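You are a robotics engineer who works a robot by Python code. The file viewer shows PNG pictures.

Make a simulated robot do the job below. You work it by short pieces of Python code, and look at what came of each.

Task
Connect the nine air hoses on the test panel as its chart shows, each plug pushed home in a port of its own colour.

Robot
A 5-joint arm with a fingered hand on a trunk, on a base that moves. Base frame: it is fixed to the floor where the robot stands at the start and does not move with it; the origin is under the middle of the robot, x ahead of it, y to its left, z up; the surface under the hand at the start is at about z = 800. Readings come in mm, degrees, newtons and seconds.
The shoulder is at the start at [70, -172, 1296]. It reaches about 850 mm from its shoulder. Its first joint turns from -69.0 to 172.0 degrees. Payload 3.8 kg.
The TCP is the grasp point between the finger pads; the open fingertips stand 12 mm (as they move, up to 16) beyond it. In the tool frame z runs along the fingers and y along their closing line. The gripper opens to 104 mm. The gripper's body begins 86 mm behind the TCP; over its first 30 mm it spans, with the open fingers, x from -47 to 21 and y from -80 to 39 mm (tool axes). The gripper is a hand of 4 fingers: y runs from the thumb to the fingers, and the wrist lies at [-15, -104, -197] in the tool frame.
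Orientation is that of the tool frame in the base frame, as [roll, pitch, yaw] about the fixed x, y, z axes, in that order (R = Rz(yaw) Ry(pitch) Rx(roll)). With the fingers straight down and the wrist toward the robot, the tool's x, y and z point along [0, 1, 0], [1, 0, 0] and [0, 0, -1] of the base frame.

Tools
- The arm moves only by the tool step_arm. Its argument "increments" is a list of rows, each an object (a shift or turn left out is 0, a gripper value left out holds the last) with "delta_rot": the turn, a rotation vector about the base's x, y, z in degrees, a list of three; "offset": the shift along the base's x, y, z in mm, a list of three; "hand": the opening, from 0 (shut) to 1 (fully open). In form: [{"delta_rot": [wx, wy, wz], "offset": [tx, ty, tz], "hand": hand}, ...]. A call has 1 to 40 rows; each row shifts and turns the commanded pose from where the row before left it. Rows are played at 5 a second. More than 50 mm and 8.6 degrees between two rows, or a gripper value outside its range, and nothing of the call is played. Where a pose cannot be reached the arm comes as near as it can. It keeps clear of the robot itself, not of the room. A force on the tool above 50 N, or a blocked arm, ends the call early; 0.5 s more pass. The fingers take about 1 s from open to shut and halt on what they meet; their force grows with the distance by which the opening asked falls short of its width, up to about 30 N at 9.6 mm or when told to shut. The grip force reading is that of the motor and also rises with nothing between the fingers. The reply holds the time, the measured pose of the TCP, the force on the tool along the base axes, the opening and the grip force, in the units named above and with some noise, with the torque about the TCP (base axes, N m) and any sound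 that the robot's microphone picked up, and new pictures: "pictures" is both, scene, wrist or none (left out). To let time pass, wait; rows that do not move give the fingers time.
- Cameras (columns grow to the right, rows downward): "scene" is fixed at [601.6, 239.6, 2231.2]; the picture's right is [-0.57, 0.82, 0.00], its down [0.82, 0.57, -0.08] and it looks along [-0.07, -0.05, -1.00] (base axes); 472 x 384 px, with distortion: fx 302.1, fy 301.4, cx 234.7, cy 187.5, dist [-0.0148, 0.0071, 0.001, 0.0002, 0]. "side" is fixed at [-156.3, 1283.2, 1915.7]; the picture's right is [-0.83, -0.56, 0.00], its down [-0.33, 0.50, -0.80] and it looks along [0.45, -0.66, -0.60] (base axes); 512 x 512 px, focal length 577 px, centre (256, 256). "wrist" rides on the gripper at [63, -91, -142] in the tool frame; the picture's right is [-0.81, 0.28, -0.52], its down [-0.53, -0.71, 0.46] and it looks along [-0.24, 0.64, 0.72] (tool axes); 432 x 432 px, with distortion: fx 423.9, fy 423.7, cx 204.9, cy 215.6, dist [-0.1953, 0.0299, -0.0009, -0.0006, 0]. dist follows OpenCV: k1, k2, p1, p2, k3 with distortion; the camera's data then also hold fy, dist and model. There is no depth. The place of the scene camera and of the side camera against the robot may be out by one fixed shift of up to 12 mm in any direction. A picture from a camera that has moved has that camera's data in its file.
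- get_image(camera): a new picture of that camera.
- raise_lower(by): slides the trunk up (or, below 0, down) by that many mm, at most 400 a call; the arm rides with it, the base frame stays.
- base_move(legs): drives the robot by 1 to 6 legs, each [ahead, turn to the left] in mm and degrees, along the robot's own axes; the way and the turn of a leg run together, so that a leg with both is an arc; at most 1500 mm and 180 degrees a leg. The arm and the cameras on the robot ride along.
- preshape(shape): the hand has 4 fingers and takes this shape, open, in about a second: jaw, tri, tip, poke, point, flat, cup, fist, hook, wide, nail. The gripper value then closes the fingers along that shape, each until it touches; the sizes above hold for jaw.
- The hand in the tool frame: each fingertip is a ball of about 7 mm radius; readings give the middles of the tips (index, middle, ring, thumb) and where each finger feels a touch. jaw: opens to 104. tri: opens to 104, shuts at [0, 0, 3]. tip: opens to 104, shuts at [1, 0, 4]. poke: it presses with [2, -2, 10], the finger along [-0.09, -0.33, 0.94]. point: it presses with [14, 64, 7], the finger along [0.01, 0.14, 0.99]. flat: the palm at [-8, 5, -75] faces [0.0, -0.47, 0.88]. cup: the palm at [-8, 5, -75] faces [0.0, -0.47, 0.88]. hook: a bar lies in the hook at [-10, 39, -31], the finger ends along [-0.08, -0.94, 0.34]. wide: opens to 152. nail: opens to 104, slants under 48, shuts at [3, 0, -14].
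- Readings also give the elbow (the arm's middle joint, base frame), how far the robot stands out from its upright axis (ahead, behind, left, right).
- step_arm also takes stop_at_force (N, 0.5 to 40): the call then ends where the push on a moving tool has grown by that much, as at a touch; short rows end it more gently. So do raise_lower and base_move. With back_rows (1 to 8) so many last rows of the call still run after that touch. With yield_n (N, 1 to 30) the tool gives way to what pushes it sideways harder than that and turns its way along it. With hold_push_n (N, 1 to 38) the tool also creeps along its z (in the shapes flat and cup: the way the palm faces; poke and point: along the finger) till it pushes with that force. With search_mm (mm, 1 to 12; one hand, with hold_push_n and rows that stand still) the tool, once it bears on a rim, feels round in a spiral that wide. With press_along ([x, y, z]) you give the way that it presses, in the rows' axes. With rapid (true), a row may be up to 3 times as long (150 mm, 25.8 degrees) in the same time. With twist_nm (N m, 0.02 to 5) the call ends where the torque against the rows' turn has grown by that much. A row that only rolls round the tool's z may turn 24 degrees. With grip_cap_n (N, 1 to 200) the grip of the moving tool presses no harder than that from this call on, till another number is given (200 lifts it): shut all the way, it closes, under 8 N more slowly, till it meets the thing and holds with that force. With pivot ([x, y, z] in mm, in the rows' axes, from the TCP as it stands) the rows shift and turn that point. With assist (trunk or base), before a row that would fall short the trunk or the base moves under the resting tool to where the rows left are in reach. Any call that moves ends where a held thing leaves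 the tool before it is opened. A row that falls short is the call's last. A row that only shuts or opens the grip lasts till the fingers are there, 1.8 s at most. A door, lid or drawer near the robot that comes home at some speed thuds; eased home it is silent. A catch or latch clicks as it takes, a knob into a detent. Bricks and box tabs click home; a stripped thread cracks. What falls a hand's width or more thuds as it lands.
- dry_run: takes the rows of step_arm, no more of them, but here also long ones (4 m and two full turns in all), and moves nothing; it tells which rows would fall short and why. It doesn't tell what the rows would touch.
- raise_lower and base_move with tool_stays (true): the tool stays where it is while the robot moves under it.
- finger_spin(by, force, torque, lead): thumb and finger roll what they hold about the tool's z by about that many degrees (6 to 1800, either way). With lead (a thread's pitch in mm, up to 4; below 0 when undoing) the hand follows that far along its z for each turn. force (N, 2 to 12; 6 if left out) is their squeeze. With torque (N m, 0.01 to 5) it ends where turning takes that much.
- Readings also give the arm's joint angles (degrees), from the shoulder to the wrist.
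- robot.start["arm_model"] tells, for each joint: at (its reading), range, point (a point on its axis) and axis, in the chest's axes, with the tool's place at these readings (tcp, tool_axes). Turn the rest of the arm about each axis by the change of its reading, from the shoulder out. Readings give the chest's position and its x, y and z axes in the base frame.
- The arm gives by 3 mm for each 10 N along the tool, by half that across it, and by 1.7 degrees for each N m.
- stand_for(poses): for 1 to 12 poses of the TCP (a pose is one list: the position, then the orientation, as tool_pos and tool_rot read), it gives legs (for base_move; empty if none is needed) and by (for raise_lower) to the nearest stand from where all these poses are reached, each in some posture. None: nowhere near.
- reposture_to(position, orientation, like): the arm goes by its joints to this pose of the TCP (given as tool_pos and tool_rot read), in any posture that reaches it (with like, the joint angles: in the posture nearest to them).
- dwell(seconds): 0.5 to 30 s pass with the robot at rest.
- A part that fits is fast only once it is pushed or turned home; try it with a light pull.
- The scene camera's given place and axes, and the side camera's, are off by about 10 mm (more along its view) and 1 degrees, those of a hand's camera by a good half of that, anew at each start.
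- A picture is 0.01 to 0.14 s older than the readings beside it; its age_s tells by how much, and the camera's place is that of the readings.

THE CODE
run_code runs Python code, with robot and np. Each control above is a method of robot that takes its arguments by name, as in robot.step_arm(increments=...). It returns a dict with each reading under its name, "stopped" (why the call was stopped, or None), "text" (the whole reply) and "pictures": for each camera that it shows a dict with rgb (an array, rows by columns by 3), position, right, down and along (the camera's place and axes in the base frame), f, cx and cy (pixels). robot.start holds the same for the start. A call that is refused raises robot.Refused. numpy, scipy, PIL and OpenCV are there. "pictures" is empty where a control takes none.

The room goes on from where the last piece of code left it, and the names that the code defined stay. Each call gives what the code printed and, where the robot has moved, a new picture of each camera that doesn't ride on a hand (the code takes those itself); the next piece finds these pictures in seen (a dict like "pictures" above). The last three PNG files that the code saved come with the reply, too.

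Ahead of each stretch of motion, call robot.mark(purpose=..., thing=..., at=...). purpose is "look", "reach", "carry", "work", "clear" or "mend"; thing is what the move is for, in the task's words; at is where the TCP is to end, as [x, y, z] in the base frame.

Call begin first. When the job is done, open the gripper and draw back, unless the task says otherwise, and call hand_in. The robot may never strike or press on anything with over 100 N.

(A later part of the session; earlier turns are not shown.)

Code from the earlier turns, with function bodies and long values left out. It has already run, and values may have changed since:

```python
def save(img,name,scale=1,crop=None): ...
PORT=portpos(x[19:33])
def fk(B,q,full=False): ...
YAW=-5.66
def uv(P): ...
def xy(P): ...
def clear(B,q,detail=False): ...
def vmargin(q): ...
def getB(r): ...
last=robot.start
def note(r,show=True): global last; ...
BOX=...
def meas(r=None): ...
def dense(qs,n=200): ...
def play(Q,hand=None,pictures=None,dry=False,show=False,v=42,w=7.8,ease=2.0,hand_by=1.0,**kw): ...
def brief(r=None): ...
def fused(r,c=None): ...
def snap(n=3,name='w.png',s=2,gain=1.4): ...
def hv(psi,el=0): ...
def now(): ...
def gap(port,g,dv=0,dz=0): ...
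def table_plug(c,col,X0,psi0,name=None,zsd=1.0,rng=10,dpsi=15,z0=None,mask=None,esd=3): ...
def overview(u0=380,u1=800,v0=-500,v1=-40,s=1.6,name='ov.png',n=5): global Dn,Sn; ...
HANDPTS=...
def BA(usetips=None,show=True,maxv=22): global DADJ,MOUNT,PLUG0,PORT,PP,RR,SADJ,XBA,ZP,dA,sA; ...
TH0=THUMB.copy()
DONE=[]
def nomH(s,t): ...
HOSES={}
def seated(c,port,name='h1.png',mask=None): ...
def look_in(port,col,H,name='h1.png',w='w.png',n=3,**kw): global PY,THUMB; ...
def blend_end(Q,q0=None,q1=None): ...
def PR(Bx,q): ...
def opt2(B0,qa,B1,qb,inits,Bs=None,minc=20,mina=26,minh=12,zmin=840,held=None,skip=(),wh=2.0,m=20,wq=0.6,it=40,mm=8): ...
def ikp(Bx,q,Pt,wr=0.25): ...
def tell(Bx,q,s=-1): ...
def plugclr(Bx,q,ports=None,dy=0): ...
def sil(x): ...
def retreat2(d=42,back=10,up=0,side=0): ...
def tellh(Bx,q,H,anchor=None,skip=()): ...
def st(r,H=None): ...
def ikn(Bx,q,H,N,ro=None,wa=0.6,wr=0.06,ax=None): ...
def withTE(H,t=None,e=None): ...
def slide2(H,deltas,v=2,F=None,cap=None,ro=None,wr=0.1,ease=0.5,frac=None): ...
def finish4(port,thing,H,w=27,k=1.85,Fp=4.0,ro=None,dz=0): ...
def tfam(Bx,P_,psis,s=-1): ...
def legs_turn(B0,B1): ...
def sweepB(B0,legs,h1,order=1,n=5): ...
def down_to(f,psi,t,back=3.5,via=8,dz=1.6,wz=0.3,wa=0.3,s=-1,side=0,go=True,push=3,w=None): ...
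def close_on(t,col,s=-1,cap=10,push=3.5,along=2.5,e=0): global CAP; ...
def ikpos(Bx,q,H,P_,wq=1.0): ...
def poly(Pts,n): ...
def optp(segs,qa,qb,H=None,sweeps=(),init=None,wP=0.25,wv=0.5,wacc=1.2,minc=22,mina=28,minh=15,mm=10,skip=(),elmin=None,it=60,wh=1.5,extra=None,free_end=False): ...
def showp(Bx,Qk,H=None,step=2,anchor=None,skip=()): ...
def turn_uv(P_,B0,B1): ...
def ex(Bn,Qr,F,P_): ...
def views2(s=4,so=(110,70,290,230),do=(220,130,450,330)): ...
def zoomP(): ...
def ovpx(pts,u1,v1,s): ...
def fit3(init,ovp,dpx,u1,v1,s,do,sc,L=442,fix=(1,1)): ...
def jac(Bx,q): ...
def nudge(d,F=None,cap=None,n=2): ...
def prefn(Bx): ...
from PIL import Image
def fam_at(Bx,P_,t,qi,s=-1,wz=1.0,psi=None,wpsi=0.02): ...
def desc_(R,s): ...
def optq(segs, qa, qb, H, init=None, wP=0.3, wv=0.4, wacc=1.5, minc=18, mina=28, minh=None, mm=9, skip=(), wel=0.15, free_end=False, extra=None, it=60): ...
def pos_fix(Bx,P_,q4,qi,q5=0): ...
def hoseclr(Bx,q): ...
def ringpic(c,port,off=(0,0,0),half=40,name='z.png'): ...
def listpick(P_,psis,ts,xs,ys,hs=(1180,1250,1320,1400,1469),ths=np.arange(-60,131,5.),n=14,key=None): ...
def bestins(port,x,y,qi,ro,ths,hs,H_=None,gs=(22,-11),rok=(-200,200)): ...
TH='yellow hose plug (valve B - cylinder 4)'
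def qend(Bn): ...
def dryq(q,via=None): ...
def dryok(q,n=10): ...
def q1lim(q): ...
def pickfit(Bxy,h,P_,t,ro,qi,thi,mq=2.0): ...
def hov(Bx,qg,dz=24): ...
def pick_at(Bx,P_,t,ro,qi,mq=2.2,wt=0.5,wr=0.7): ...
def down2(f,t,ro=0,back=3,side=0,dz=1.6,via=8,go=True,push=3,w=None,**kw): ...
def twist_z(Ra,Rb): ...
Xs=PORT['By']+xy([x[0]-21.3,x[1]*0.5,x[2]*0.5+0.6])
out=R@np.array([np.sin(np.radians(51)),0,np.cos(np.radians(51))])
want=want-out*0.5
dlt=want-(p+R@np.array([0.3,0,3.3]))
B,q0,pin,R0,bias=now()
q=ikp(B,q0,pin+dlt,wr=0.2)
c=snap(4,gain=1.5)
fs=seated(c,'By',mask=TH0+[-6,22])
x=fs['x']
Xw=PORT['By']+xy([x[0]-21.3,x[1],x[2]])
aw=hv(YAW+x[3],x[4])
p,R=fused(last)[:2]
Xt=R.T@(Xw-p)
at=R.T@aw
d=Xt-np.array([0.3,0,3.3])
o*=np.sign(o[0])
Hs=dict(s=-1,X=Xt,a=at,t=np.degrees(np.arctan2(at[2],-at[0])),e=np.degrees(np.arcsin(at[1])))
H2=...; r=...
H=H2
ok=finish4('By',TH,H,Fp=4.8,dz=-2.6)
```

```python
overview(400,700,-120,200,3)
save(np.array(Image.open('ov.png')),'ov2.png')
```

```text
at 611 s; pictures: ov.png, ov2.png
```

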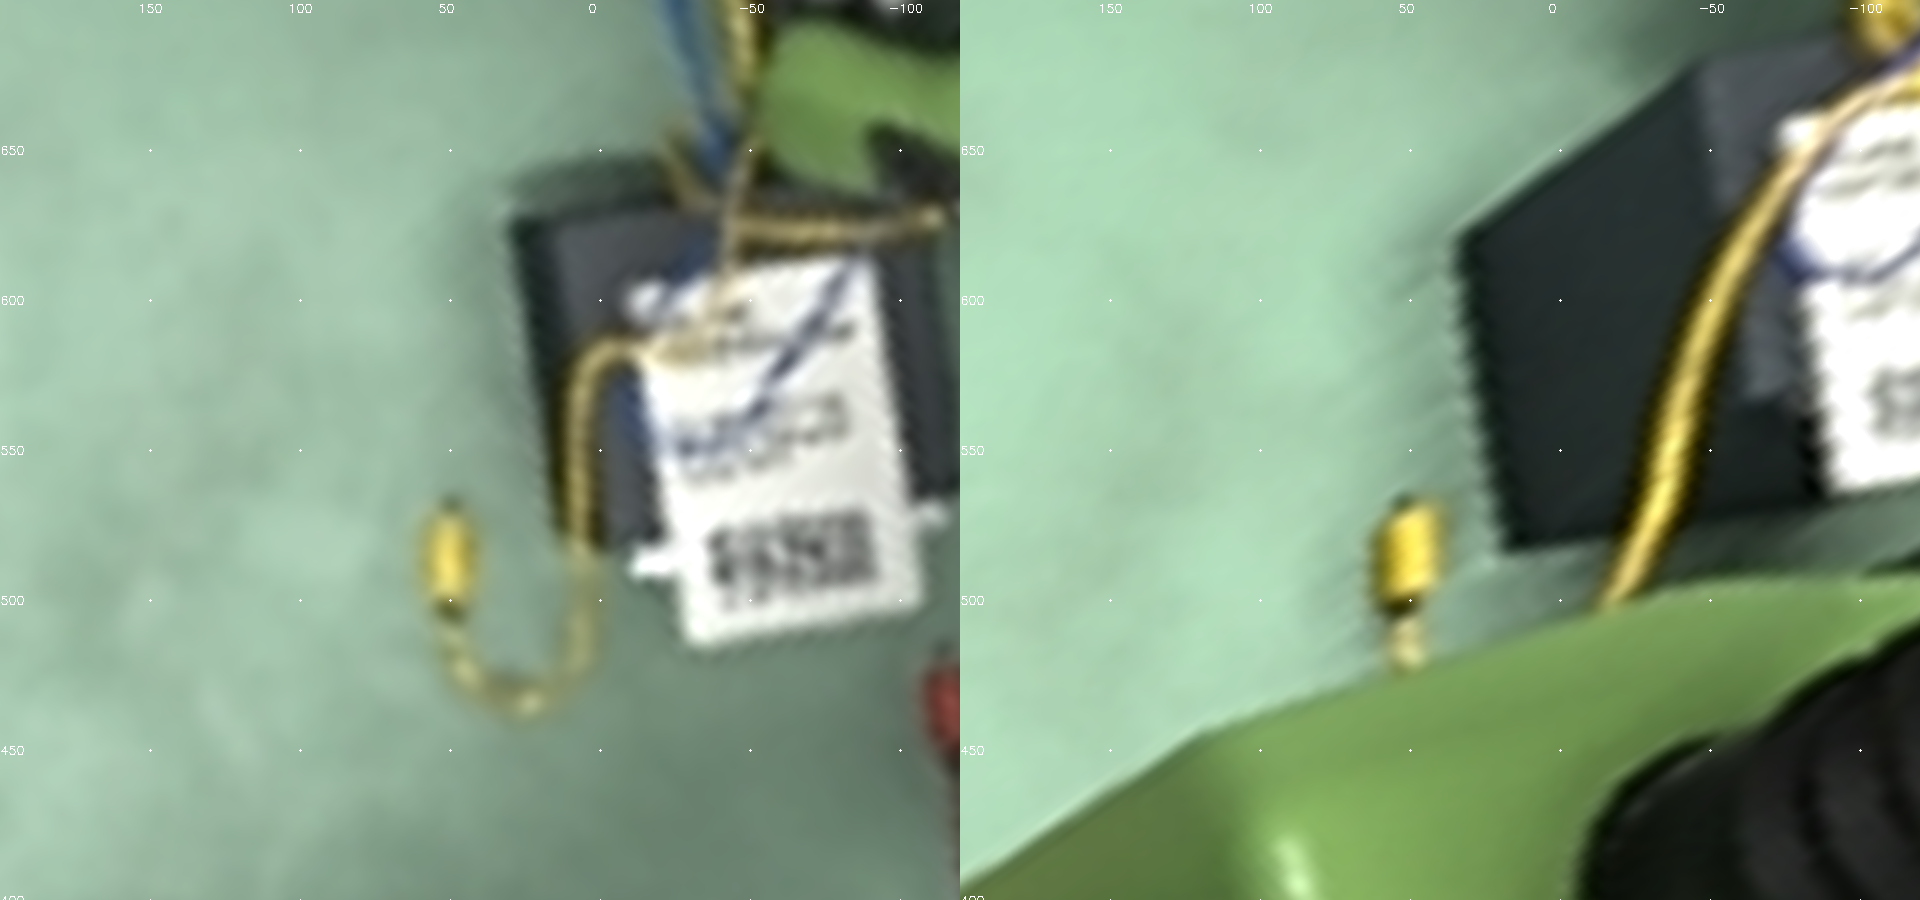

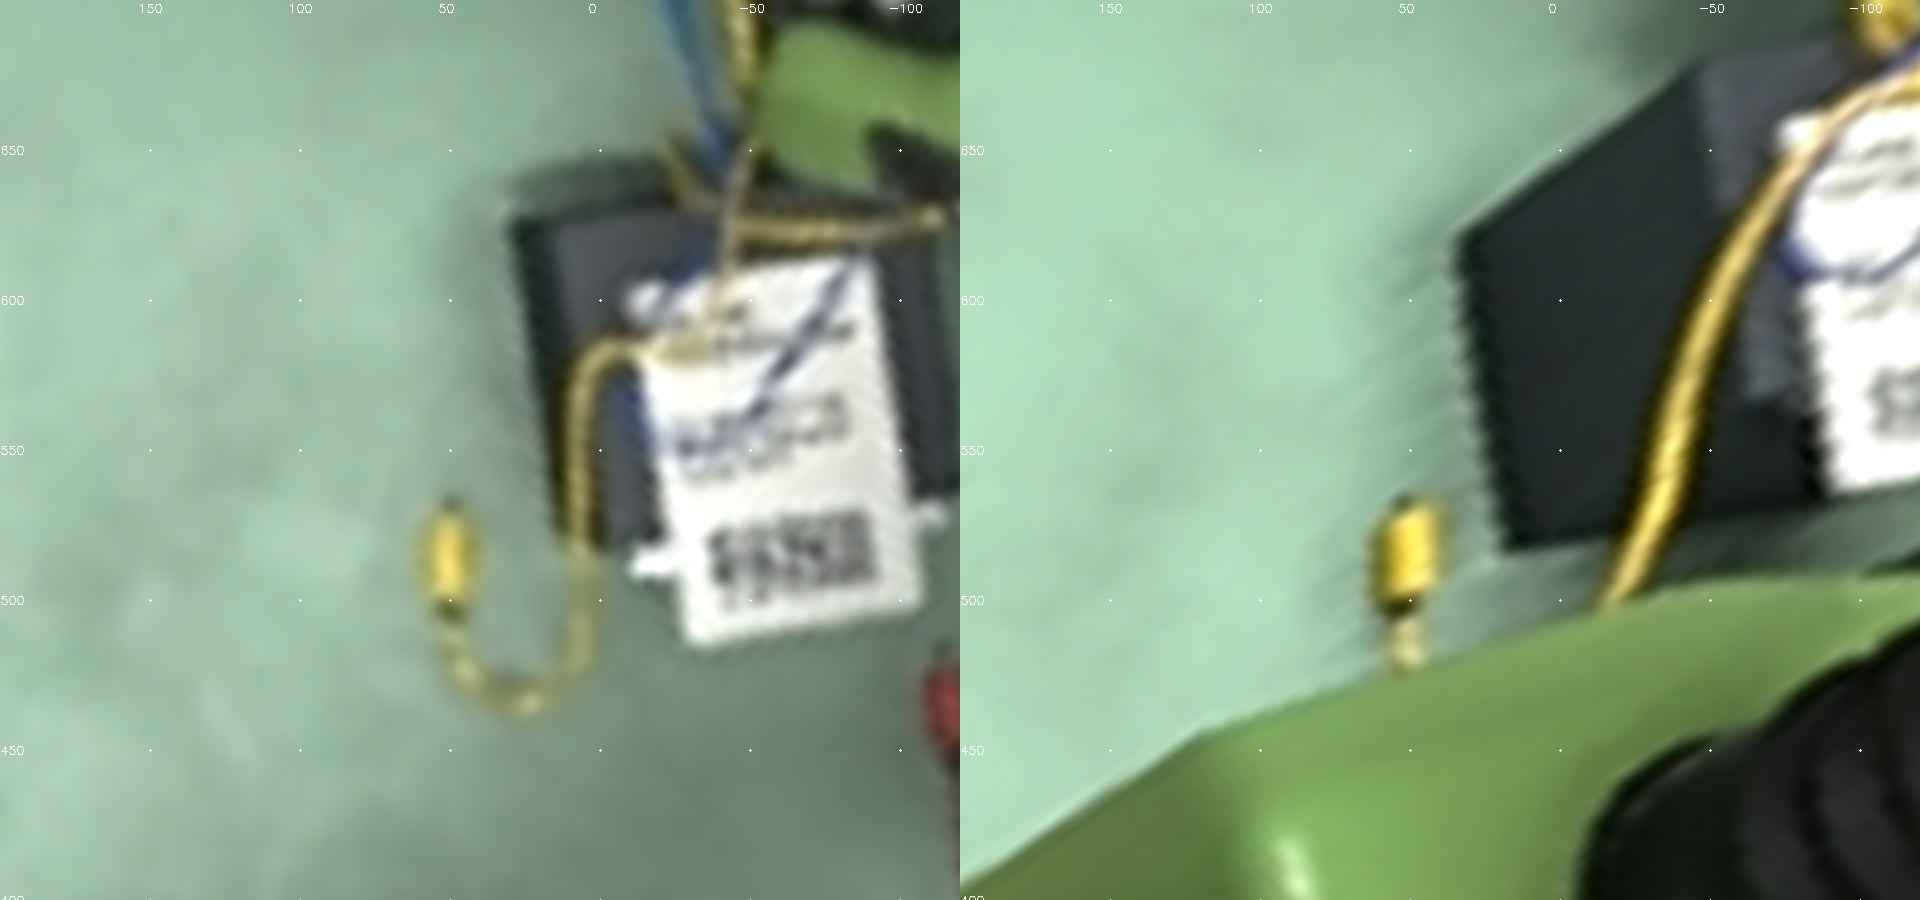

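```python
pts=np.array([(496,50,807),(476,43,807),(467,25,810),(480,10,822),(501,12,842),(551,19,869),(580,13,897),(583,-10,905),(620,-32,898),(660,-42,870),(690,-62,850),(702,-72,866),(717,-72,870)],float)
HOSES['y3']=np.array([xy(p) for p in poly(pts,100)])
B,q0,pin,R0,bias=now(); Pt=np.array([512,50,808.])
for th in (10.7,16,22):
  for h in (1330,1370,1420):
    Bx=np.r_[B[:2],th,h]
    for t in (55,):
        q=pick_at(Bx,Pt,t,0,np.array([-35,30,85,15,-35.])); print(th,h,tell(Bx,q),round(float(vmargin(q[None])[0])),hoseclr(Bx,q))
Ht=withTE(nomH(-1,55),55,7); Ht['X']=Ht['X']+Ht['a']*4
print(' 4y',[(round(o[0]),)+o[1:4] for o in bestins('4y',B[0],B[1],[10,40,50,-40,-130],-80,(10.7,16,22),(1290,1330,1370,1400),H_=Ht)[:12]])
```

```text
10.7 1330 [512.  50. 808.] q [-44.  53.  76.  37. -26.] hd/t/roll [-10.8  55.    0. ] {'table_hand': 13, 'printer_hand': 24, 'label_hand': 29} [-4, 86, 2] 22 {'y3': (2, 10, [484.0, 9.0, 826.0])}
10.7 1370 [512.  50. 808.] q [-38.  44.  72.  31. -29.] hd/t/roll [-21.  55.   0.] {'table_hand': 13, 'printer_hand': 28, 'label_hand': 40} [-1, 86, 8] 28 {'y3': (8, 10, [476.0, 12.0, 818.0])}
10.7 1420 [512.  50. 808.] q [-30.  35.  63.  30. -33.] hd/t/roll [-30.1  55.   -0. ] {'table_hand': 13, 'printer_hand': 29, 'label_hand': 47} [0, 86, 6] 36 {'y3': (11, 10, [468.0, 31.0, 808.0])}
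16 1330 [512.  50. 808.] q [-46.  54.  68.  50. -28.] hd/t/roll [-1.9 55.   0. ] {'table_hand': 13, 'printer_hand': 20, 'label_hand': 19} [-7, 86, -4] 20 {'y3': (-3, 10, [487.0, 9.0, 829.0])}
16 1370 [512.  50. 808.] q [-41.  46.  64.  43. -29.] hd/t/roll [-12.2  55.   -0. ] {'table_hand': 13, 'printer_hand': 25, 'label_hand': 31} [-4, 86, 3] 25 {'y3': (3, 10, [482.0, 9.0, 823.0])}
16 1420 [512.  50. 808.] q [-32.  37.  55.  41. -32.] hd/t/roll [-22.6  55.   -0. ] {'table_hand': 13, 'printer_hand': 28, 'label_hand': 42} [-1, 86, 8] 34 {'y3': (9, 10, [473.0, 14.0, 816.0])}
22 1330 [512.  50. 808.] q [-48.  53.  58.  61. -30.] hd/t/roll [ 5.5 55.   0. ] {'table_hand': 13, 'printer_hand': 16, 'label_hand': 11} [-8, 73, -8] 18 {'y3': (-8, 10, [490.0, 9.0, 832.0])}
22 1370 [512.  50. 808.] q [-42.  46.  55.  55. -30.] hd/t/roll [-4.5 55.   0. ] {'table_hand': 13, 'printer_hand': 21, 'label_hand': 22} [-6, 86, -2] 24 {'y3': (-1, 10, [487.0, 9.0, 829.0])}
22 1420 [512.  50. 808.] q [-33.  38.  45.  52. -32.] hd/t/roll [-15.4  55.   -0. ] {'table_hand': 13, 'printer_hand': 27, 'label_hand': 34} [-3, 86, 5] 33 {'y3': (5, 10, [482.0, 9.0, 823.0])}
 4y [(36, 10.7, 1330, array([-75., -69.])), (15, 16, 1370, array([-81., -71.])), (14, 10.7, 1370, array([-75., -68.]))]
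at 611 s; pictures: none, as the robot has not moved
```

```python
B1=np.r_[B[:3],1355]
qr=retreat2(34,8,3,0)
for q in qr: print(tell(B,q),plugclr(B,q),hoseclr(B,q))
for h in range(1150,1360,30): print(h,hoseclr(np.r_[B[:3],h],qr[-1]),clear(np.r_[B[:3],h],qr[-1],True))
qg=pick_at(B1,Pt,55,0,np.array([-40,47,73,33,-28.])); qpre=hov(B1,qg,25); print(tell(B1,qg)); print(tell(B1,qpre))
tr=opt2(B1,qr[-1],B1,qpre,[[(qr[-1]+qpre)/2],[np.array([-50,70,85,50,-15.])]],minh=30,minc=35,zmin=830,mm=9)
for q in tr['Q1'][::13]: print(tell(B1,q),hoseclr(B1,q))
```

```text
[713. -69. 879.] q [-43.  99.  54.  58.  -0.] hd/t/roll [  5.1  49.3 -16.7] {'manifold_hand': 38, 'printer_hand': 20, 'cyl2_hand': 56} [18, 110, -11] {'Bb': 13.7, 'Cb': 28.7, 'By': 8.1, 'face': 19.5} {'3b': (-10, 6, [577.0, -176.0, 940.0]), 'y3': (9, 11, [646.0, -37.0, 883.0])}
[701. -68. 887.] q [-42.  98.  51.  65.   0.] hd/t/roll [  7.8  48.7 -13.7] {'manifold_hand': 51, 'printer_hand': 26} [26, 114, -6] {'Bb': 20.8, 'By': 16.0, 'face': 30.8} {'3b': (-6, 6, [577.0, -176.0, 940.0]), 'y3': (11, 11, [633.0, -35.0, 892.0])}
[691. -67. 895.] q [-42.  98.  48.  71.   0.] hd/t/roll [ 10.   48.3 -11.3] {'printer_hand': 26} [26, 117, 2] {'By': 25.2, 'face': 40.6} {'3b': (2, 6, [577.0, -176.0, 940.0])}
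1150 {'3b': (3, 6, [577.0, -176.0, 940.0])} {'printer_hand': 28}
1180 {} {'printer_hand': 55}
1210 {} {}
1240 {} {}
1270 {} {}
1300 {} {}
1330 {} {}
[512.  50. 808.] q [-40.  48.  74.  33. -28.] hd/t/roll [-17.5  55.   -0. ] {'table_hand': 13, 'printer_hand': 27, 'label_hand': 36} [-2, 86, 6]
[512.  50. 833.] q [-43.  53.  76.  38. -28.] hd/t/roll [-10.1  56.2  -1.1] {'table_hand': 37, 'printer_hand': 24, 'label_hand': 23} [-5, 109, 11]
cost 1186
[ 691.  -67. 1101.] q [-42.  98.  48.  71.   0.] hd/t/roll [ 10.   48.3 -11.3] {} [43, 172, 68] {}
[ 674.  -56. 1091.] q [-43.  97.  49.  74.  -2.] hd/t/roll [13.8 48.1 -9.5] {} [55, 170, 58] {}
[ 654.  -44. 1075.] q [-44.  95.  50.  76.  -5.] hd/t/roll [17.  48.3 -6.9] {} [74, 169, 47] {}
[ 632.  -30. 1055.] q [-45.  93.  53.  78.  -8.] hd/t/roll [19.3 49.  -3.9] {} [97, 173, 39] {}
[ 608.  -15. 1034.] q [-46.  90.  55.  78. -10.] hd/t/roll [20.8 50.3 -0.8] {} [122, 183, 42] {}
[ 584.    1. 1012.] q [-47.  86.  59.  78. -13.] hd/t/roll [21.3 52.1  2.1] {} [127, 199, 46] {}
[562.  18. 990.] q [-48.  82.  62.  76. -15.] hd/t/roll [20.7 54.   4.6] {} [104, 193, 55] {}
[543.  34. 968.] q [-48.  77.  65.  74. -18.] hd/t/roll [19.  56.   6.4] {} [81, 163, 45] {}
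[529.  48. 946.] q [-48.  73.  69.  70. -20.] hd/t/roll [16.1 57.6  7.4] {} [59, 139, 33] {}
[519.  60. 923.] q [-48.  68.  71.  64. -22.] hd/t/roll [11.9 58.7  7.4] {'printer_hand': 56, 'label_hand': 59} [37, 124, 25] {}
[514.  66. 898.] q [-47.  63.  74.  58. -25.] hd/t/roll [ 6.4 59.   6.3] {'printer_hand': 37, 'label_hand': 43} [18, 117, 25] {}
[512.  64. 871.] q [-46.  58.  75.  50. -26.] hd/t/roll [-0.3 58.3  3.9] {'printer_hand': 23, 'label_hand': 30} [6, 115, 23] {}
[512.  54. 841.] q [-44.  54.  76.  40. -28.] hd/t/roll [-8.2 56.7  0.1] {'table_hand': 44, 'printer_hand': 24, 'label_hand': 24} [-3, 114, 11] {}
at 611 s; pictures: none, as the robot has not moved
```

```python
def prn_d(P):
    P=np.atleast_2d(P); a=np.radians(8.0); c,s=np.cos(a),np.sin(a); d=P[:,:2]-[517,17]; x=d@[c,s]; y=d@[-s,c]
    def box(x0,x1,y0,y1,z0,z1):
        q=np.c_[np.maximum(x0-x,x-x1),np.maximum(y0-y,y-y1),np.maximum(z0-P[:,2],P[:,2]-z1)]; return np.linalg.norm(np.maximum(q,0),axis=1)+np.minimum(q.max(1),0)
    return box(0,108,-112,0,790,874),box(-34,2,-104,-28,866,880),box(-9,1,-108,-10,864,878)
def prn_hand(Bx,q,w=24):
    p,R=fk(Bx,q)[:2]; HP=np.vstack([HANDPTS,[[0,w/2+7,3.5,7.5],[0,-w/2-7,3,8],[-1,-w/2-12,-16,9]]]); S=uv(p+HP[:,:3]@R.T); D=[d-HP[:,3] for d in prn_d(S)]
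    return [(round(d.min()),int(d.argmin())) for d in D]
print(prn_hand(B1,qg),prn_hand(B1,qpre))
for q in tr['Q1'][100::8]: print(uv(PR(B1,q)[0]).round(0),prn_hand(B1,q))
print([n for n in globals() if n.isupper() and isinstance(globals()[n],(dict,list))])
try: print({k:np.round(v,0).tolist() for k,v in BOX.items() if k in ('printer','label')})
except Exception as e: print(e)
```

```text
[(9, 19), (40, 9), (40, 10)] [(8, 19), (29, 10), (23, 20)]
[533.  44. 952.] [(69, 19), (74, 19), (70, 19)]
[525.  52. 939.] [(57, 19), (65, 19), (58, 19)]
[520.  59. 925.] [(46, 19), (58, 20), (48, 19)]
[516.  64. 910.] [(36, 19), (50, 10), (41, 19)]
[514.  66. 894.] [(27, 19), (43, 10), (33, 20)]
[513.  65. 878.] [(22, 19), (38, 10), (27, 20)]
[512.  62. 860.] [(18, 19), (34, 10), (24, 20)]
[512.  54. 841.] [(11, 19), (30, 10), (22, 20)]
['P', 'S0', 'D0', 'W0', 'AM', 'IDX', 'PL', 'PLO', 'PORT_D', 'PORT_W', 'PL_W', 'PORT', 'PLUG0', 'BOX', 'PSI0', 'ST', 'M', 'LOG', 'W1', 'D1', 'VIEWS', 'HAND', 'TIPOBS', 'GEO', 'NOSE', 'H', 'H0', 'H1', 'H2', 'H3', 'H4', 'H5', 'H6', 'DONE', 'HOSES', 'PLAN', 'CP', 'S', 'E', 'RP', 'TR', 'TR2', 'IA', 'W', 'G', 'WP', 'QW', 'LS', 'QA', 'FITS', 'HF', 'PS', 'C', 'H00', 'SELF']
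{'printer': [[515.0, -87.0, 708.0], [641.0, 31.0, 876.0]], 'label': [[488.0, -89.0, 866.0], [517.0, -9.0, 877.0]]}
at 611 s; pictures: none, as the robot has not moved
```

```python
robot.mark(purpose='clear',thing=TH,at=[float(v) for v in (fk(B1,qr[-1])[0]).round(0)])
r=play(dense([q0]+qr,60),v=22,grip_cap_n=200); brief()
r=note(robot.raise_lower(by=float(1355-getB(last)[3])),False); brief()
B,q0,pin,R0,bias=now()
robot.mark(purpose='reach',thing=TH,at=[float(v) for v in xy(Pt).round(0)])
qpre=pick_at(B,np.array([508,57,835.]),55,0,qpre); print(tell(B,qpre),prn_hand(B,qpre,22))
Q=blend_end(tr['Q1'],q0,qpre); print(min(prn_hand(B,q,22)[0][0] for q in Q[::4]))
r=play(Q,v=36,hand=22/104); brief()
c=snap(3,gain=1.5)
f=table_plug(c,'y',xy([516,50,ZP]),-6,'h1.png',mask=TH0+[-6,22],esd=3,rng=10,dpsi=15)
print(uv(f['X']),f['x'],f['sd'],f['n'],f['rms'])
```

```text
t 613.0 tcp uv [687.4 -67.9 895.7] B [ 141.4  416.5   10.7 1148.7] q [-42.5  98.1  48.6  70.6   0.1] F uv [-0.7  0.5 -0.1] w 28.6 gf 0.0 bias [ 1.  -2.1  0.8] [ 0.   0.1 -0. ] stopped None
t 615.9 tcp uv [ 686.9  -66.2 1101.6] B [ 140.8  415.8   10.7 1354.5] q [-42.4  98.1  48.2  71.3   0.2] F uv [-0.1  0.4  0.5] w 28.6 gf 0.1 bias [ 2.2  0.8 -1. ] [-0.   0.1 -0.1] stopped None
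[508.  57. 835.] q [-45.  54.  78.  37. -27.] hd/t/roll [-9.5 55.   0. ] {'table_hand': 40, 'printer_hand': 28, 'label_hand': 29} [2, 113, 16] [(16, 19), (35, 10), (29, 20)]
20
t 619.4 tcp uv [506.5  57.8 837.6] B [ 140.4  415.8   10.7 1356.9] q [-44.2  53.2  77.7  36.7 -27.3] F uv [-0.2 -0.2  0.3] w 23.3 gf 0.1 bias [ 0.6  0.1 -0.8] [ 0.1  0.  -0. ] stopped None
on bench [511.16  50.18 807.43] [-10.52  -5.75] sd [1.93 0.63 0.74 0.69 0.45] 70 99 0.4
[511.16  50.18 807.43] [513.62  -0.32 807.43 -10.52  -5.75] [1.93 0.63 0.74 0.69 0.45] 70 0.39978214465054673
at 619 s; pictures: scene, side, w.png, h1.png
```

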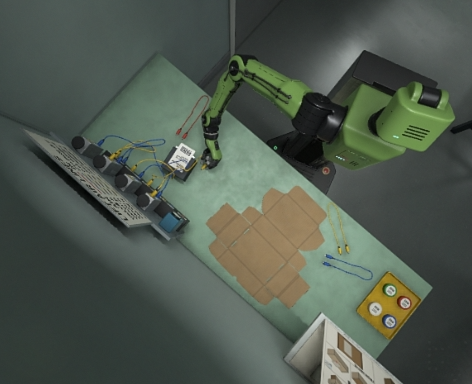

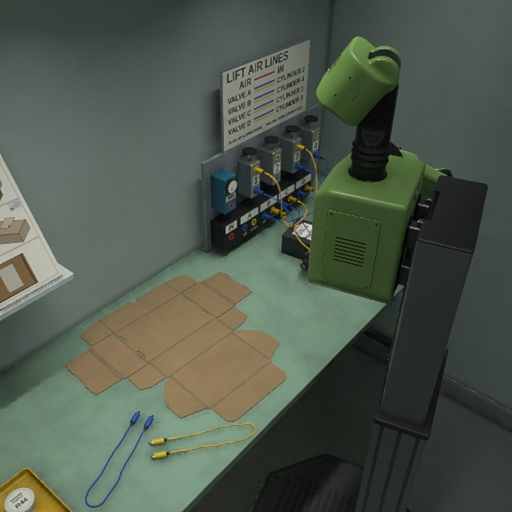

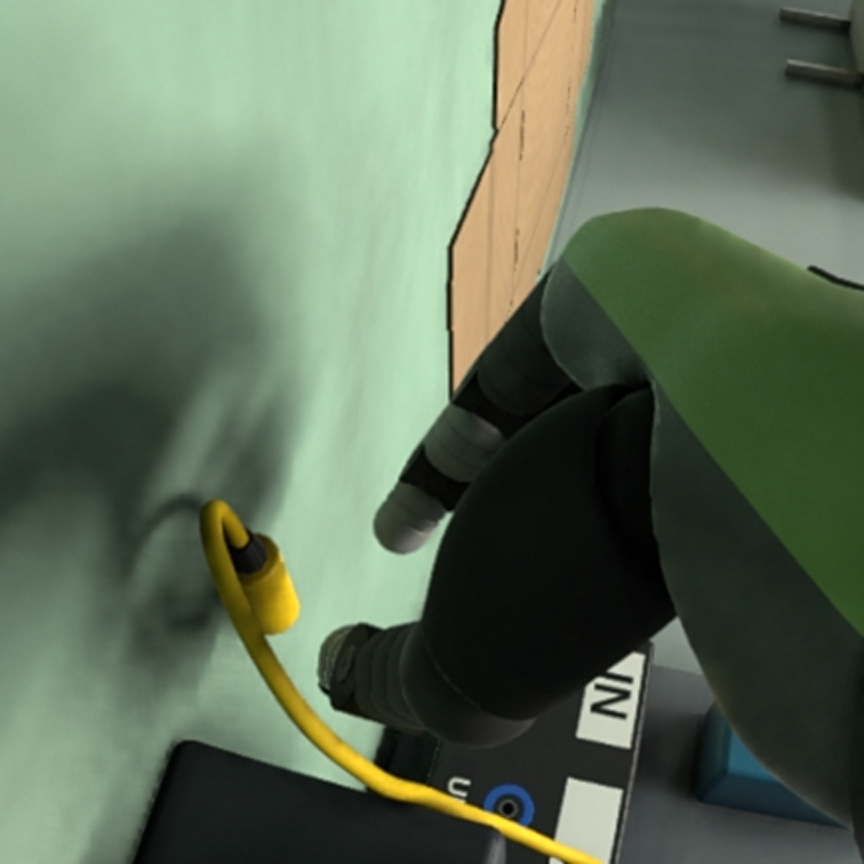

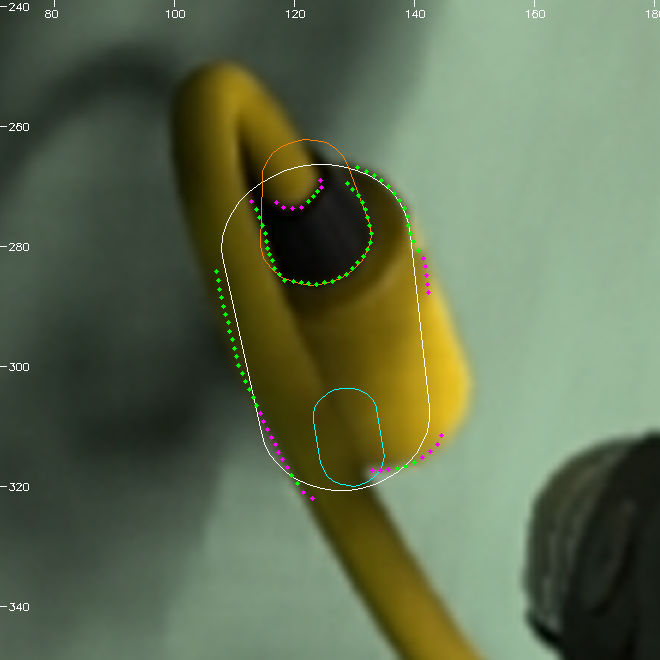

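```python
print(TH0)
mk=np.array([(96,255),(112,262),(114.5,276),(123,294),(135,318),(155,350),(125,350),(100,300)],float)
for ps in (-6,4):
    f=table_plug(c,'y',xy([514,51,ZP+0.5]),ps,'h1.png',mask=mk,esd=5,rng=6,dpsi=10)
    print(uv(f['X']),f['x'],f['sd'],f['n'],f['rms'])
```

```text
[[158. 304.]
 [176. 293.]
 [185. 290.]
 [190. 295.]
 [212. 290.]
 [222. 250.]
 [300. 190.]
 [432. 190.]
 [432. 432.]
 [230. 370.]
 [156. 335.]]
on bench [516.15  53.81 807.06] [-5.02  0.73] sd [2.18 0.73 0.79 0.44 0.41] 77 77 0.21
[516.15  53.81 807.06] [518.94   2.79 807.06  -5.02   0.73] [2.18 0.73 0.79 0.44 0.41] 77 0.20538604845007005
on bench [516.15  53.81 807.06] [-5.02  0.73] sd [2.18 0.73 0.79 0.44 0.41] 77 77 0.21
[516.15  53.81 807.06] [518.94   2.79 807.06  -5.02   0.73] [2.18 0.73 0.79 0.44 0.41] 77 0.20538604845007005
at 619 s; pictures: h1.png
```

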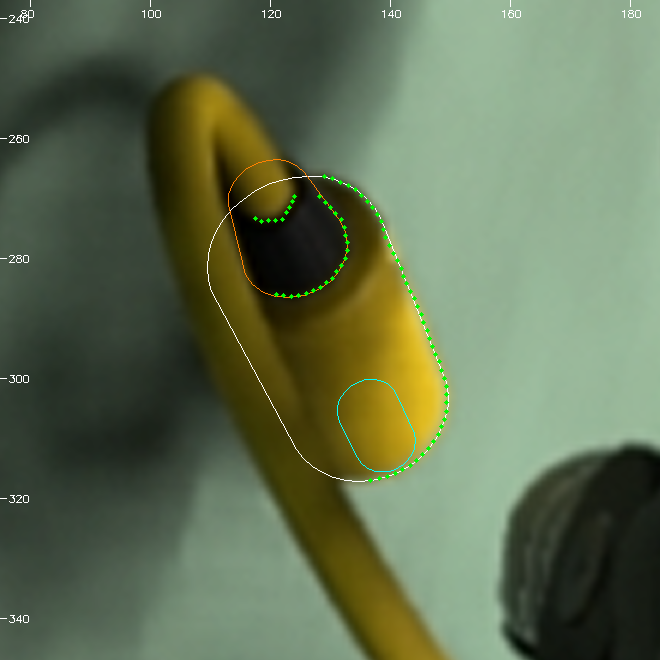

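```python
down2(f,56,-0.3,back=4,side=0)
c=snap(2,gain=1.5)
```

```text
via [511.  54. 817.] q [-41.  48.  75.  34. -29.] hd/t/roll [-15.2  56.   -0.3] {'table_hand': 21, 'printer_hand': 27, 'label_hand': 36} [-1, 93, 9]
end [512.  54. 809.] q [-40.  47.  74.  33. -29.] hd/t/roll [-17.3  56.   -0.3] {'table_hand': 13, 'printer_hand': 28, 'label_hand': 39} [-1, 85, 7]
None [-0.5, -0.1, -0.1] None z 807.6
t 621.2 F [0.1, 0.3, 0.5] w 23.3 gf 0.1 tips [0.3, 17.8, 4.4] [0.5, -19.1, 2.5] touch [None, None, None, [3.3, -22.2, 11.9]] z 806.6 None
t 622.0 F [0.0, 0.9, 3.1] w 20.9 gf 0.0 tips [0.3, 17.8, 4.4] [-0.8, -19.2, 3.2] touch [[3.4, 19.6, 12.5], None, None, [3.0, -23.4, 12.7]] z 806.8 None
index/thumb along [-1.2 -9.3] across [ 17.7 -18.4] z [806.5 808.1]
at 622 s; pictures: scene, side, w.png
```

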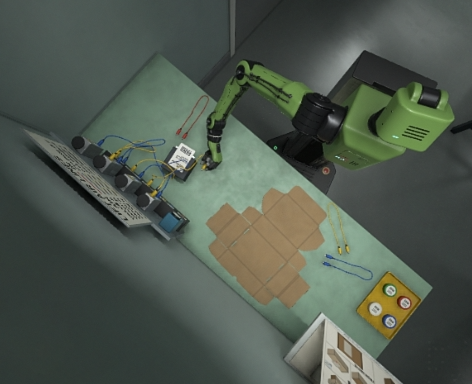

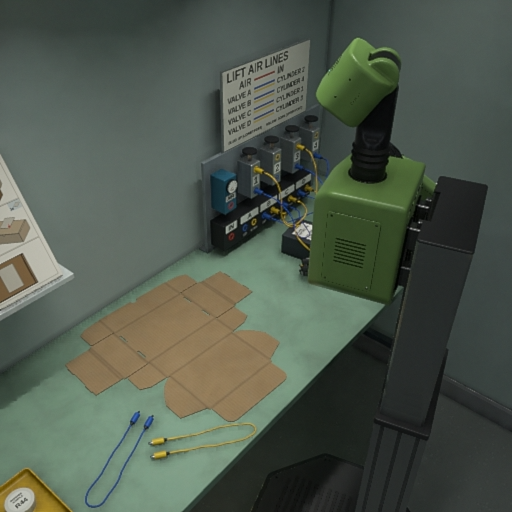

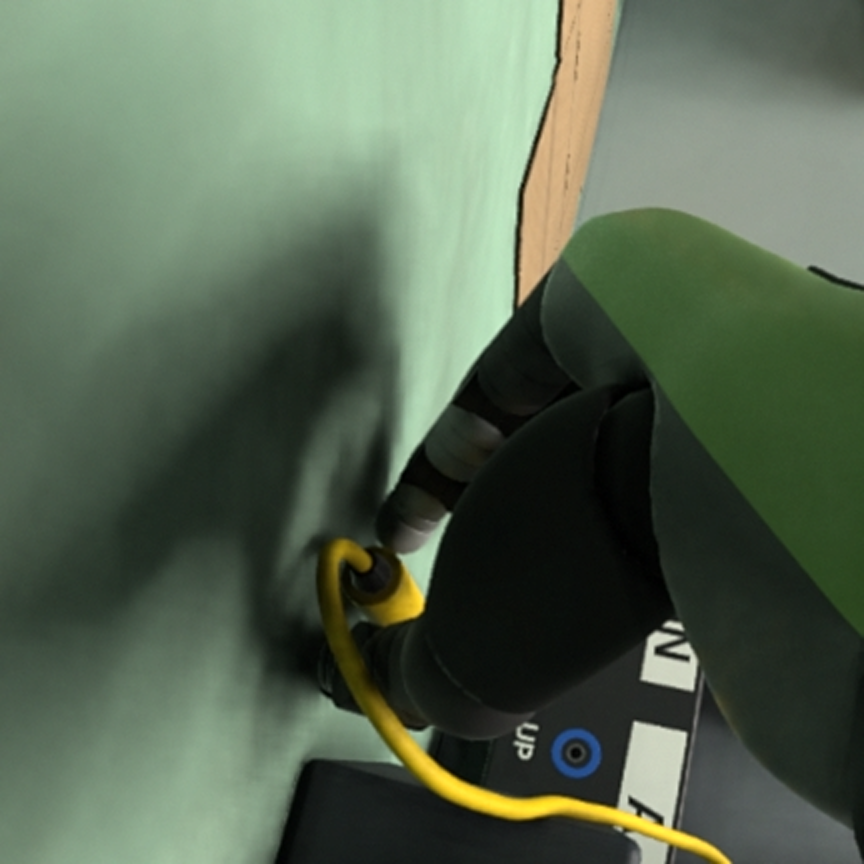

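```python
H=close_on(56,'y',along=5,e=5,push=4)
print(H)
```

```text
t 623.1 F [0.6, 1.0, 3.2] w 9.6 gf 10.0 tips [0.2, 12.9, 3.9] [0.1, -11.1, 3.0] touch [[2.1, 10.6, 6.8], None, None, [0.8, -6.7, 2.1]] z 808.5 [1.6 0.7]
in hand [ 0.57  0.99  3.8  55.62 11.49] sd [0.59 0.56 1.05 0.77 1.56] 39 51 0.43
rings {'Ab': ([0.1, 0.7], 11.87, 48)}
plug centre from the tips middle: along 0.1, outward 0.5; tips apart 24.0 w 9.6 gf 10.0 [[2.1, 10.6, 6.8], None, None, [0.8, -6.7, 2.1]]
   e from the tips -1.6
{'s': -1, 'X': array([0.57, 0.99, 3.8 ]), 'a': array([-0.55,  0.2 ,  0.81]), 't': np.float64(55.61833446802387), 'e': np.float64(11.4942963783485)}
at 623 s; pictures: scene, side, w.png, h1.png
```

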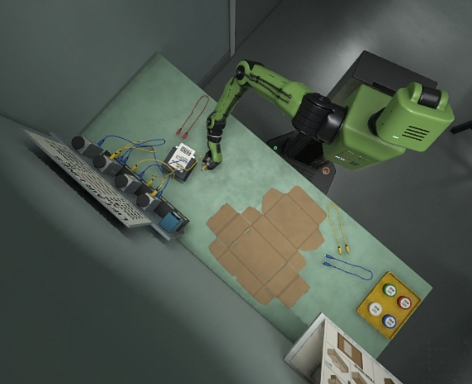

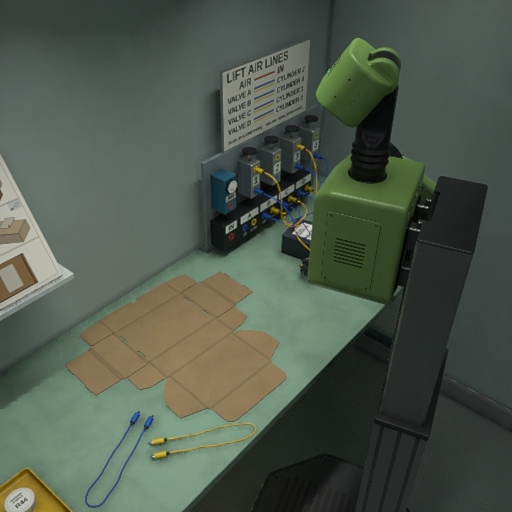

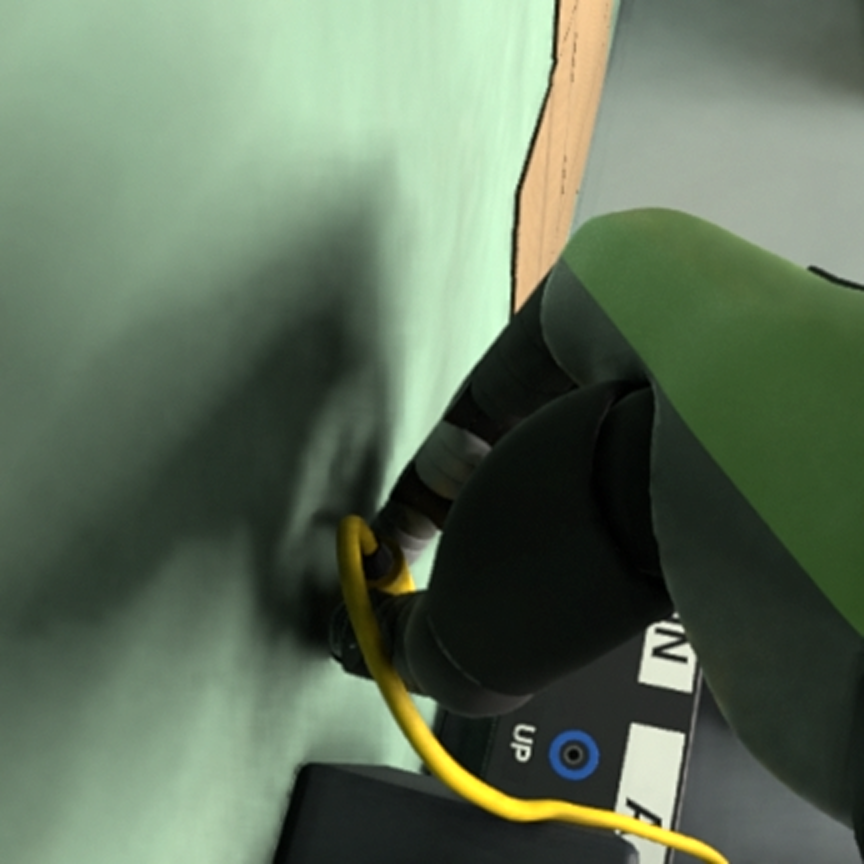

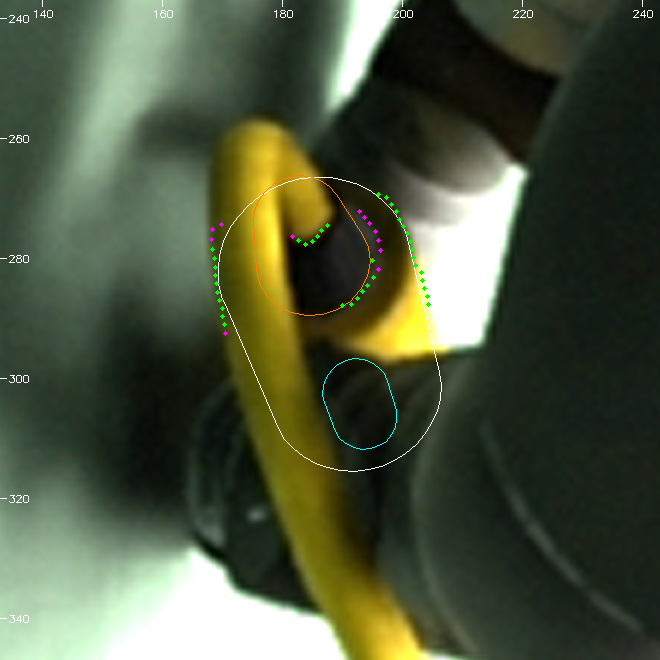

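```python
def look_m(port,col,H,pre,**kw):
    global TH0
    keep_=TH0.copy()
    TH0=np.vstack([np.array(pre,float),keep_[3:]])
    try: return look_in(port,col,H,**kw)
    finally: TH0=keep_
Hn2=nomH(-1,56); Hn2['X']=Hn2['X']+Hn2['a']*4; Hn2=withTE(Hn2,56,6)
H=look_m(None,'y',Hn2,[(155,304),(158,250),(182,250),(182,282),(185,293)],sx=3,st=4,se=5,dts=(0,),rng=3); print(H)
```

```text
in hand [-1.61  1.52  6.48 54.36  4.98] sd [0.68 0.57 1.15 0.94 2.14] 37 38 0.5
rings {'Ab': ([0.1, 0.7], 11.86, 48)}
plug centre from the tips middle: along 3.5, outward 0.3; tips apart 24.0 w 9.6 gf 10.0 [[2.1, 10.6, 6.8], None, None, [0.8, -6.7, 2.1]]
   e from the tips -1.6
{'s': -1, 'X': array([-1.61,  1.52,  6.48]), 'a': array([-0.58,  0.09,  0.81]), 't': np.float64(54.35648353149379), 'e': np.float64(4.977119356579859)}
at 623 s; pictures: w.png, h1.png
```

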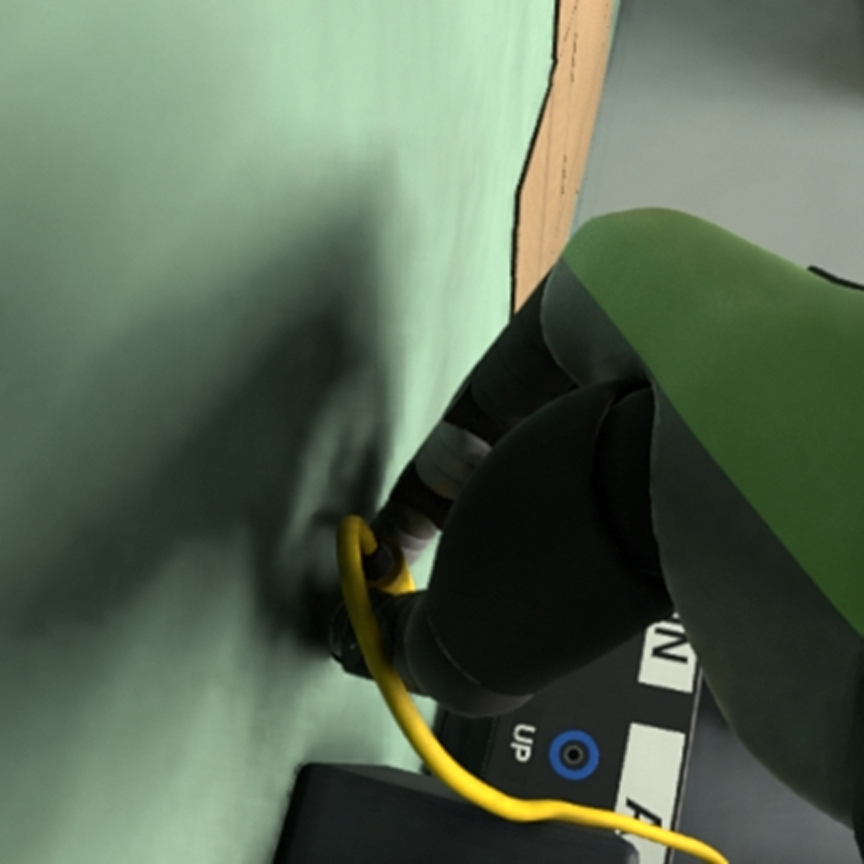

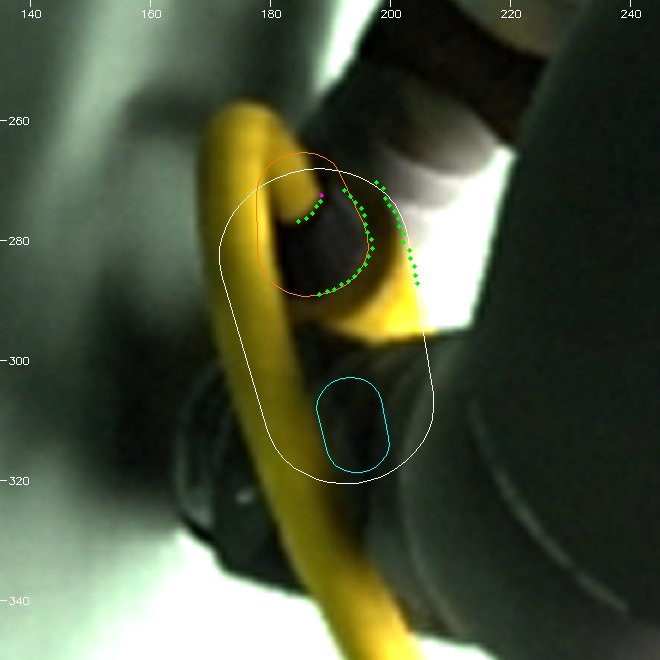

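```python
B,q0,pin,R0,bias=now(); Y3=HOSES.pop('y3'); AN=(717,-72,870)
for g in (24,-10):
    qb=ikn(B,np.array([10,45,45,-40,-125.]),H,gap('4y',g),-75,wr=0.02); print(g,tellh(B,qb,H,AN),round(float(vmargin(qb[None])[0])),plugclr(B,qb),hoseclr(B,qb))
qb=ikn(B,np.array([10,45,45,-40,-125.]),H,gap('4y',24,0,2)-bias,-75,wr=0.02)
p,R=fk(B,qb)[:2]; X1=uv(p+R@H['X']); p,R=fk(B,q0)[:2]; X0=uv(p+R@H['X'])
Qk=optq([(B,poly([X0,X0+[-6,8,35],(500,55,915),(520,-30,1000),(565,-170,1065),(630,-280,1078),X1],22))],q0,qb,H,None,wP=0.25,it=100,minh=20,minc=25)[0]
for q in Qk: print(tellh(B,q,H,AN),round(float(vmargin(q[None])[0])),hoseclr(B,q),[a[0] for a in prn_hand(B,q,8)])
```

```text
24 [ 697. -309. 1063.] hd -0 el -0 roll -73 q [  -9.   68.   47.  -13. -105.] [24, 165, 27] {} L 308 bend 98 az -66 45 {'face': 41.6} {}
-10 [ 731. -309. 1063.] hd -0 el -0 roll -69 q [  14.   61.   30.   -7. -130.] [-10, 131, 11] {'cyl4_hand': 22} L 305 bend 92 az -71 28 {'4b': 25.1, 'face': 7.6} {'y1': (11, 1, [670.0, -201.0, 1033.0])}
cost 1333
[515.  56. 808.] hd -6 el 2 roll 0 q [-40.  47.  74.  34. -29.] [0, 83, 66] {'table_hand': 12, 'printer_hand': 28} L 268 bend 154 az -147 26 {} [21, 44, 43]
[521.  66. 825.] hd -4 el -4 roll -13 q [-46.  55.  90.  12. -30.] [7, 116, 57] {'table_hand': 25, 'printer_hand': 22} L 264 bend 149 az -165 20 {} [29, 50, 36]
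[517.  74. 846.] hd -3 el -8 roll -26 q [-51.  62. 104.  -9. -31.] [17, 147, 49] {} L 268 bend 147 az 176 15 {} [38, 64, 49]
[512.  77. 873.] hd -4 el -11 roll -38 q [-54.  69. 115. -28. -32.] [24, 186, 43] {} L 273 bend 149 az 154 12 {} [44, 71, 53]
[508.  60. 902.] hd -7 el -12 roll -50 q [-56.  75. 122. -45. -33.] [30, 213, 33] {} L 272 bend 157 az 127 10 {} [47, 66, 51]
[507.  40. 932.] hd -10 el -10 roll -61 q [-57.  79. 126. -59. -33.] [39, 231, 33] {} L 269 bend 163 az 86 9 {} [52, 66, 54]
[509.  19. 959.] hd -13 el -8 roll -70 q [-57.  81. 128. -69. -34.] [59, 240, 50] {} L 267 bend 165 az 44 9 {} [70, 72, 67]
[513.  -3. 981.] hd -15 el -5 roll -77 q [-57.  83. 128. -76. -35.] [79, 240, 68] {} L 265 bend 160 az 17 9 {} [82, 80, 78]
[ 518.  -26. 1000.] hd -17 el -3 roll -83 q [-57.  85. 126. -81. -36.] [87, 234, 75] {} L 263 bend 153 az -1 9 {} [93, 87, 88]
[ 525.  -49. 1015.] hd -19 el -1 roll -86 q [-57.  86. 123. -84. -37.] [92, 224, 78] {} L 261 bend 145 az -13 9 {} [100, 90, 94]
[ 531.  -73. 1028.] hd -20 el 1 roll -82 q [-57.  87. 120. -86. -39.] [101, 212, 85] {} L 261 bend 138 az -24 9 {} [106, 98, 102]
[ 539.  -96. 1040.] hd -21 el 3 roll -78 q [-56.  88. 116. -87. -41.] [107, 200, 85] {} L 262 bend 131 az -33 10 {} [110, 104, 106]
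[ 547. -121. 1050.] hd -23 el 5 roll -75 q [-55.  87. 112. -86. -43.] [112, 188, 85] {} L 265 bend 124 az -40 11 {} [115, 109, 111]
[ 556. -147. 1059.] hd -24 el 6 roll -72 q [-52.  86. 107. -85. -46.] [117, 180, 85] {} L 269 bend 116 az -46 14 {} [119, 114, 116]
[ 567. -174. 1066.] hd -26 el 7 roll -70 q [-49.  84. 101. -81. -49.] [122, 176, 78] {} L 274 bend 109 az -51 17 {} [124, 120, 122]
[ 579. -203. 1070.] hd -27 el 8 roll -70 q [-44.  82.  94. -77. -54.] [130, 176, 58] {} L 280 bend 102 az -56 22 {} [132, 131, 132]
[ 594. -231. 1073.] hd -28 el 7 roll -71 q [-39.  80.  87. -71. -59.] [131, 180, 44] {} L 288 bend 97 az -59 27 {} [144, 146, 147]
[ 611. -258. 1074.] hd -26 el 5 roll -72 q [-34.  78.  80. -62. -66.] [114, 172, 33] {} L 296 bend 93 az -61 32 {} [158, 164, 164]
[ 632. -281. 1072.] hd -23 el 3 roll -73 q [-28.  76.  72. -52. -74.] [91, 163, 25] {} L 303 bend 92 az -63 38 {} [173, 182, 182]
[ 655. -298. 1069.] hd -17 el 1 roll -74 q [-22.  73.  64. -40. -84.] [67, 160, 22] {} L 308 bend 93 az -64 44 {} [185, 194, 194]
[ 678. -307. 1066.] hd -9 el -0 roll -75 q [-16.  71.  56. -27. -94.] [44, 162, 25] {} L 310 bend 95 az -65 50 {} [194, 202, 202]
[ 697. -308. 1064.] hd -0 el -0 roll -74 q [ -10.   69.   47.  -13. -104.] [24, 166, 27] {} L 309 bend 98 az -66 45 {} [200, 207, 207]
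at 623 s; pictures: none, as the robot has not moved
```

```python
for h in (1290,1320,1355):
    Bx=np.r_[B[:3],h]
    for t,e in ((50,0),(54,5),(60,5),(54,10),(60,-3)):
        Ht=withTE(H,t,e); s=''
        q=np.array([5,55,50,-30,-115.])
        for g in (10,-12):
            q=ikn(Bx,q,Ht,gap('4y',g),-70,wr=0.01); p,R=fk(Bx,q)[:2]
            s+=' | %s ro %.0f err %.1f %s'%(q.round(0),np.degrees(np.arcsin(R[2,1])),np.degrees(np.arccos(min(1,(R@Ht['a'])@hv(YAW)))),{k:v[0] for k,v in hoseclr(Bx,q).items()})
        print(h,t,e,s)
```

```text
1290 50 0  | [ -10.   73.   55.  -30. -108.] ro -65 err 0.0 {} | [   5.   67.   48.  -27. -123.] ro -65 err 0.0 {'y1': 7}
1290 54 5  | [-19.  78.  55. -19. -95.] ro -70 err 0.0 {} | [  -0.   69.   47.  -18. -117.] ro -66 err 0.0 {}
1290 60 5  | [-28.  83.  53.  -9. -86.] ro -73 err 0.1 {} | [  -2.   70.   44.  -11. -121.] ro -63 err 0.0 {}
1290 54 10  | [-25.  81.  54. -12. -79.] ro -75 err 0.1 {} | [  -1.   70.   46.  -12. -110.] ro -69 err 0.0 {}
1290 60 -3  | [ -18.   77.   55.  -23. -111.] ro -59 err 0.0 {} | [   0.   69.   47.  -21. -131.] ro -57 err 0.0 {}
1320 50 0  | [  -4.   69.   51.  -26. -114.] ro -68 err 0.0 {'y1': 11} | [   9.   64.   43.  -24. -127.] ro -67 err 0.0 {'y1': 4}
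1320 54 5  | [  -9.   71.   49.  -16. -106.] ro -70 err 0.0 {} | [   6.   65.   41.  -14. -123.] ro -67 err 0.0 {'y1': 12}
1320 60 5  | [ -12.   72.   47.   -9. -108.] ro -69 err 0.0 {} | [   5.   65.   37.   -6. -129.] ro -63 err 0.0 {}
1320 54 10  | [-11.  72.  48. -11. -98.] ro -73 err 0.0 {} | [   6.   65.   39.   -8. -118.] ro -69 err 0.0 {'y1': 11}
1320 60 -3  | [  -9.   71.   50.  -20. -120.] ro -61 err 0.0 {} | [   6.   65.   41.  -17. -136.] ro -59 err 0.0 {}
1355 50 0  | [   3.   64.   44.  -22. -120.] ro -70 err 0.0 {'y1': 10} | [  16.   60.   33.  -18. -132.] ro -70 err 0.0 {'y1': 2}
1355 54 5  | [  -0.   65.   41.  -12. -115.] ro -71 err 0.0 {} | [  15.   60.   29.   -7. -131.] ro -69 err 0.0 {'y1': 10}
1355 60 5  | [  -0.   65.   38.   -4. -121.] ro -68 err 0.0 {} | [  20.   59.   20.    4. -144.] ro -63 err 0.1 {}
1355 54 10  | [  -1.   65.   39.   -6. -110.] ro -73 err 0.0 {} | [  17.   60.   25.    1. -129.] ro -70 err 0.0 {'y1': 11}
1355 60 -3  | [  -0.   65.   42.  -15. -129.] ro -62 err 0.0 {} | [  14.   61.   31.  -11. -144.] ro -61 err 0.0 {}
at 623 s; pictures: none, as the robot has not moved
```

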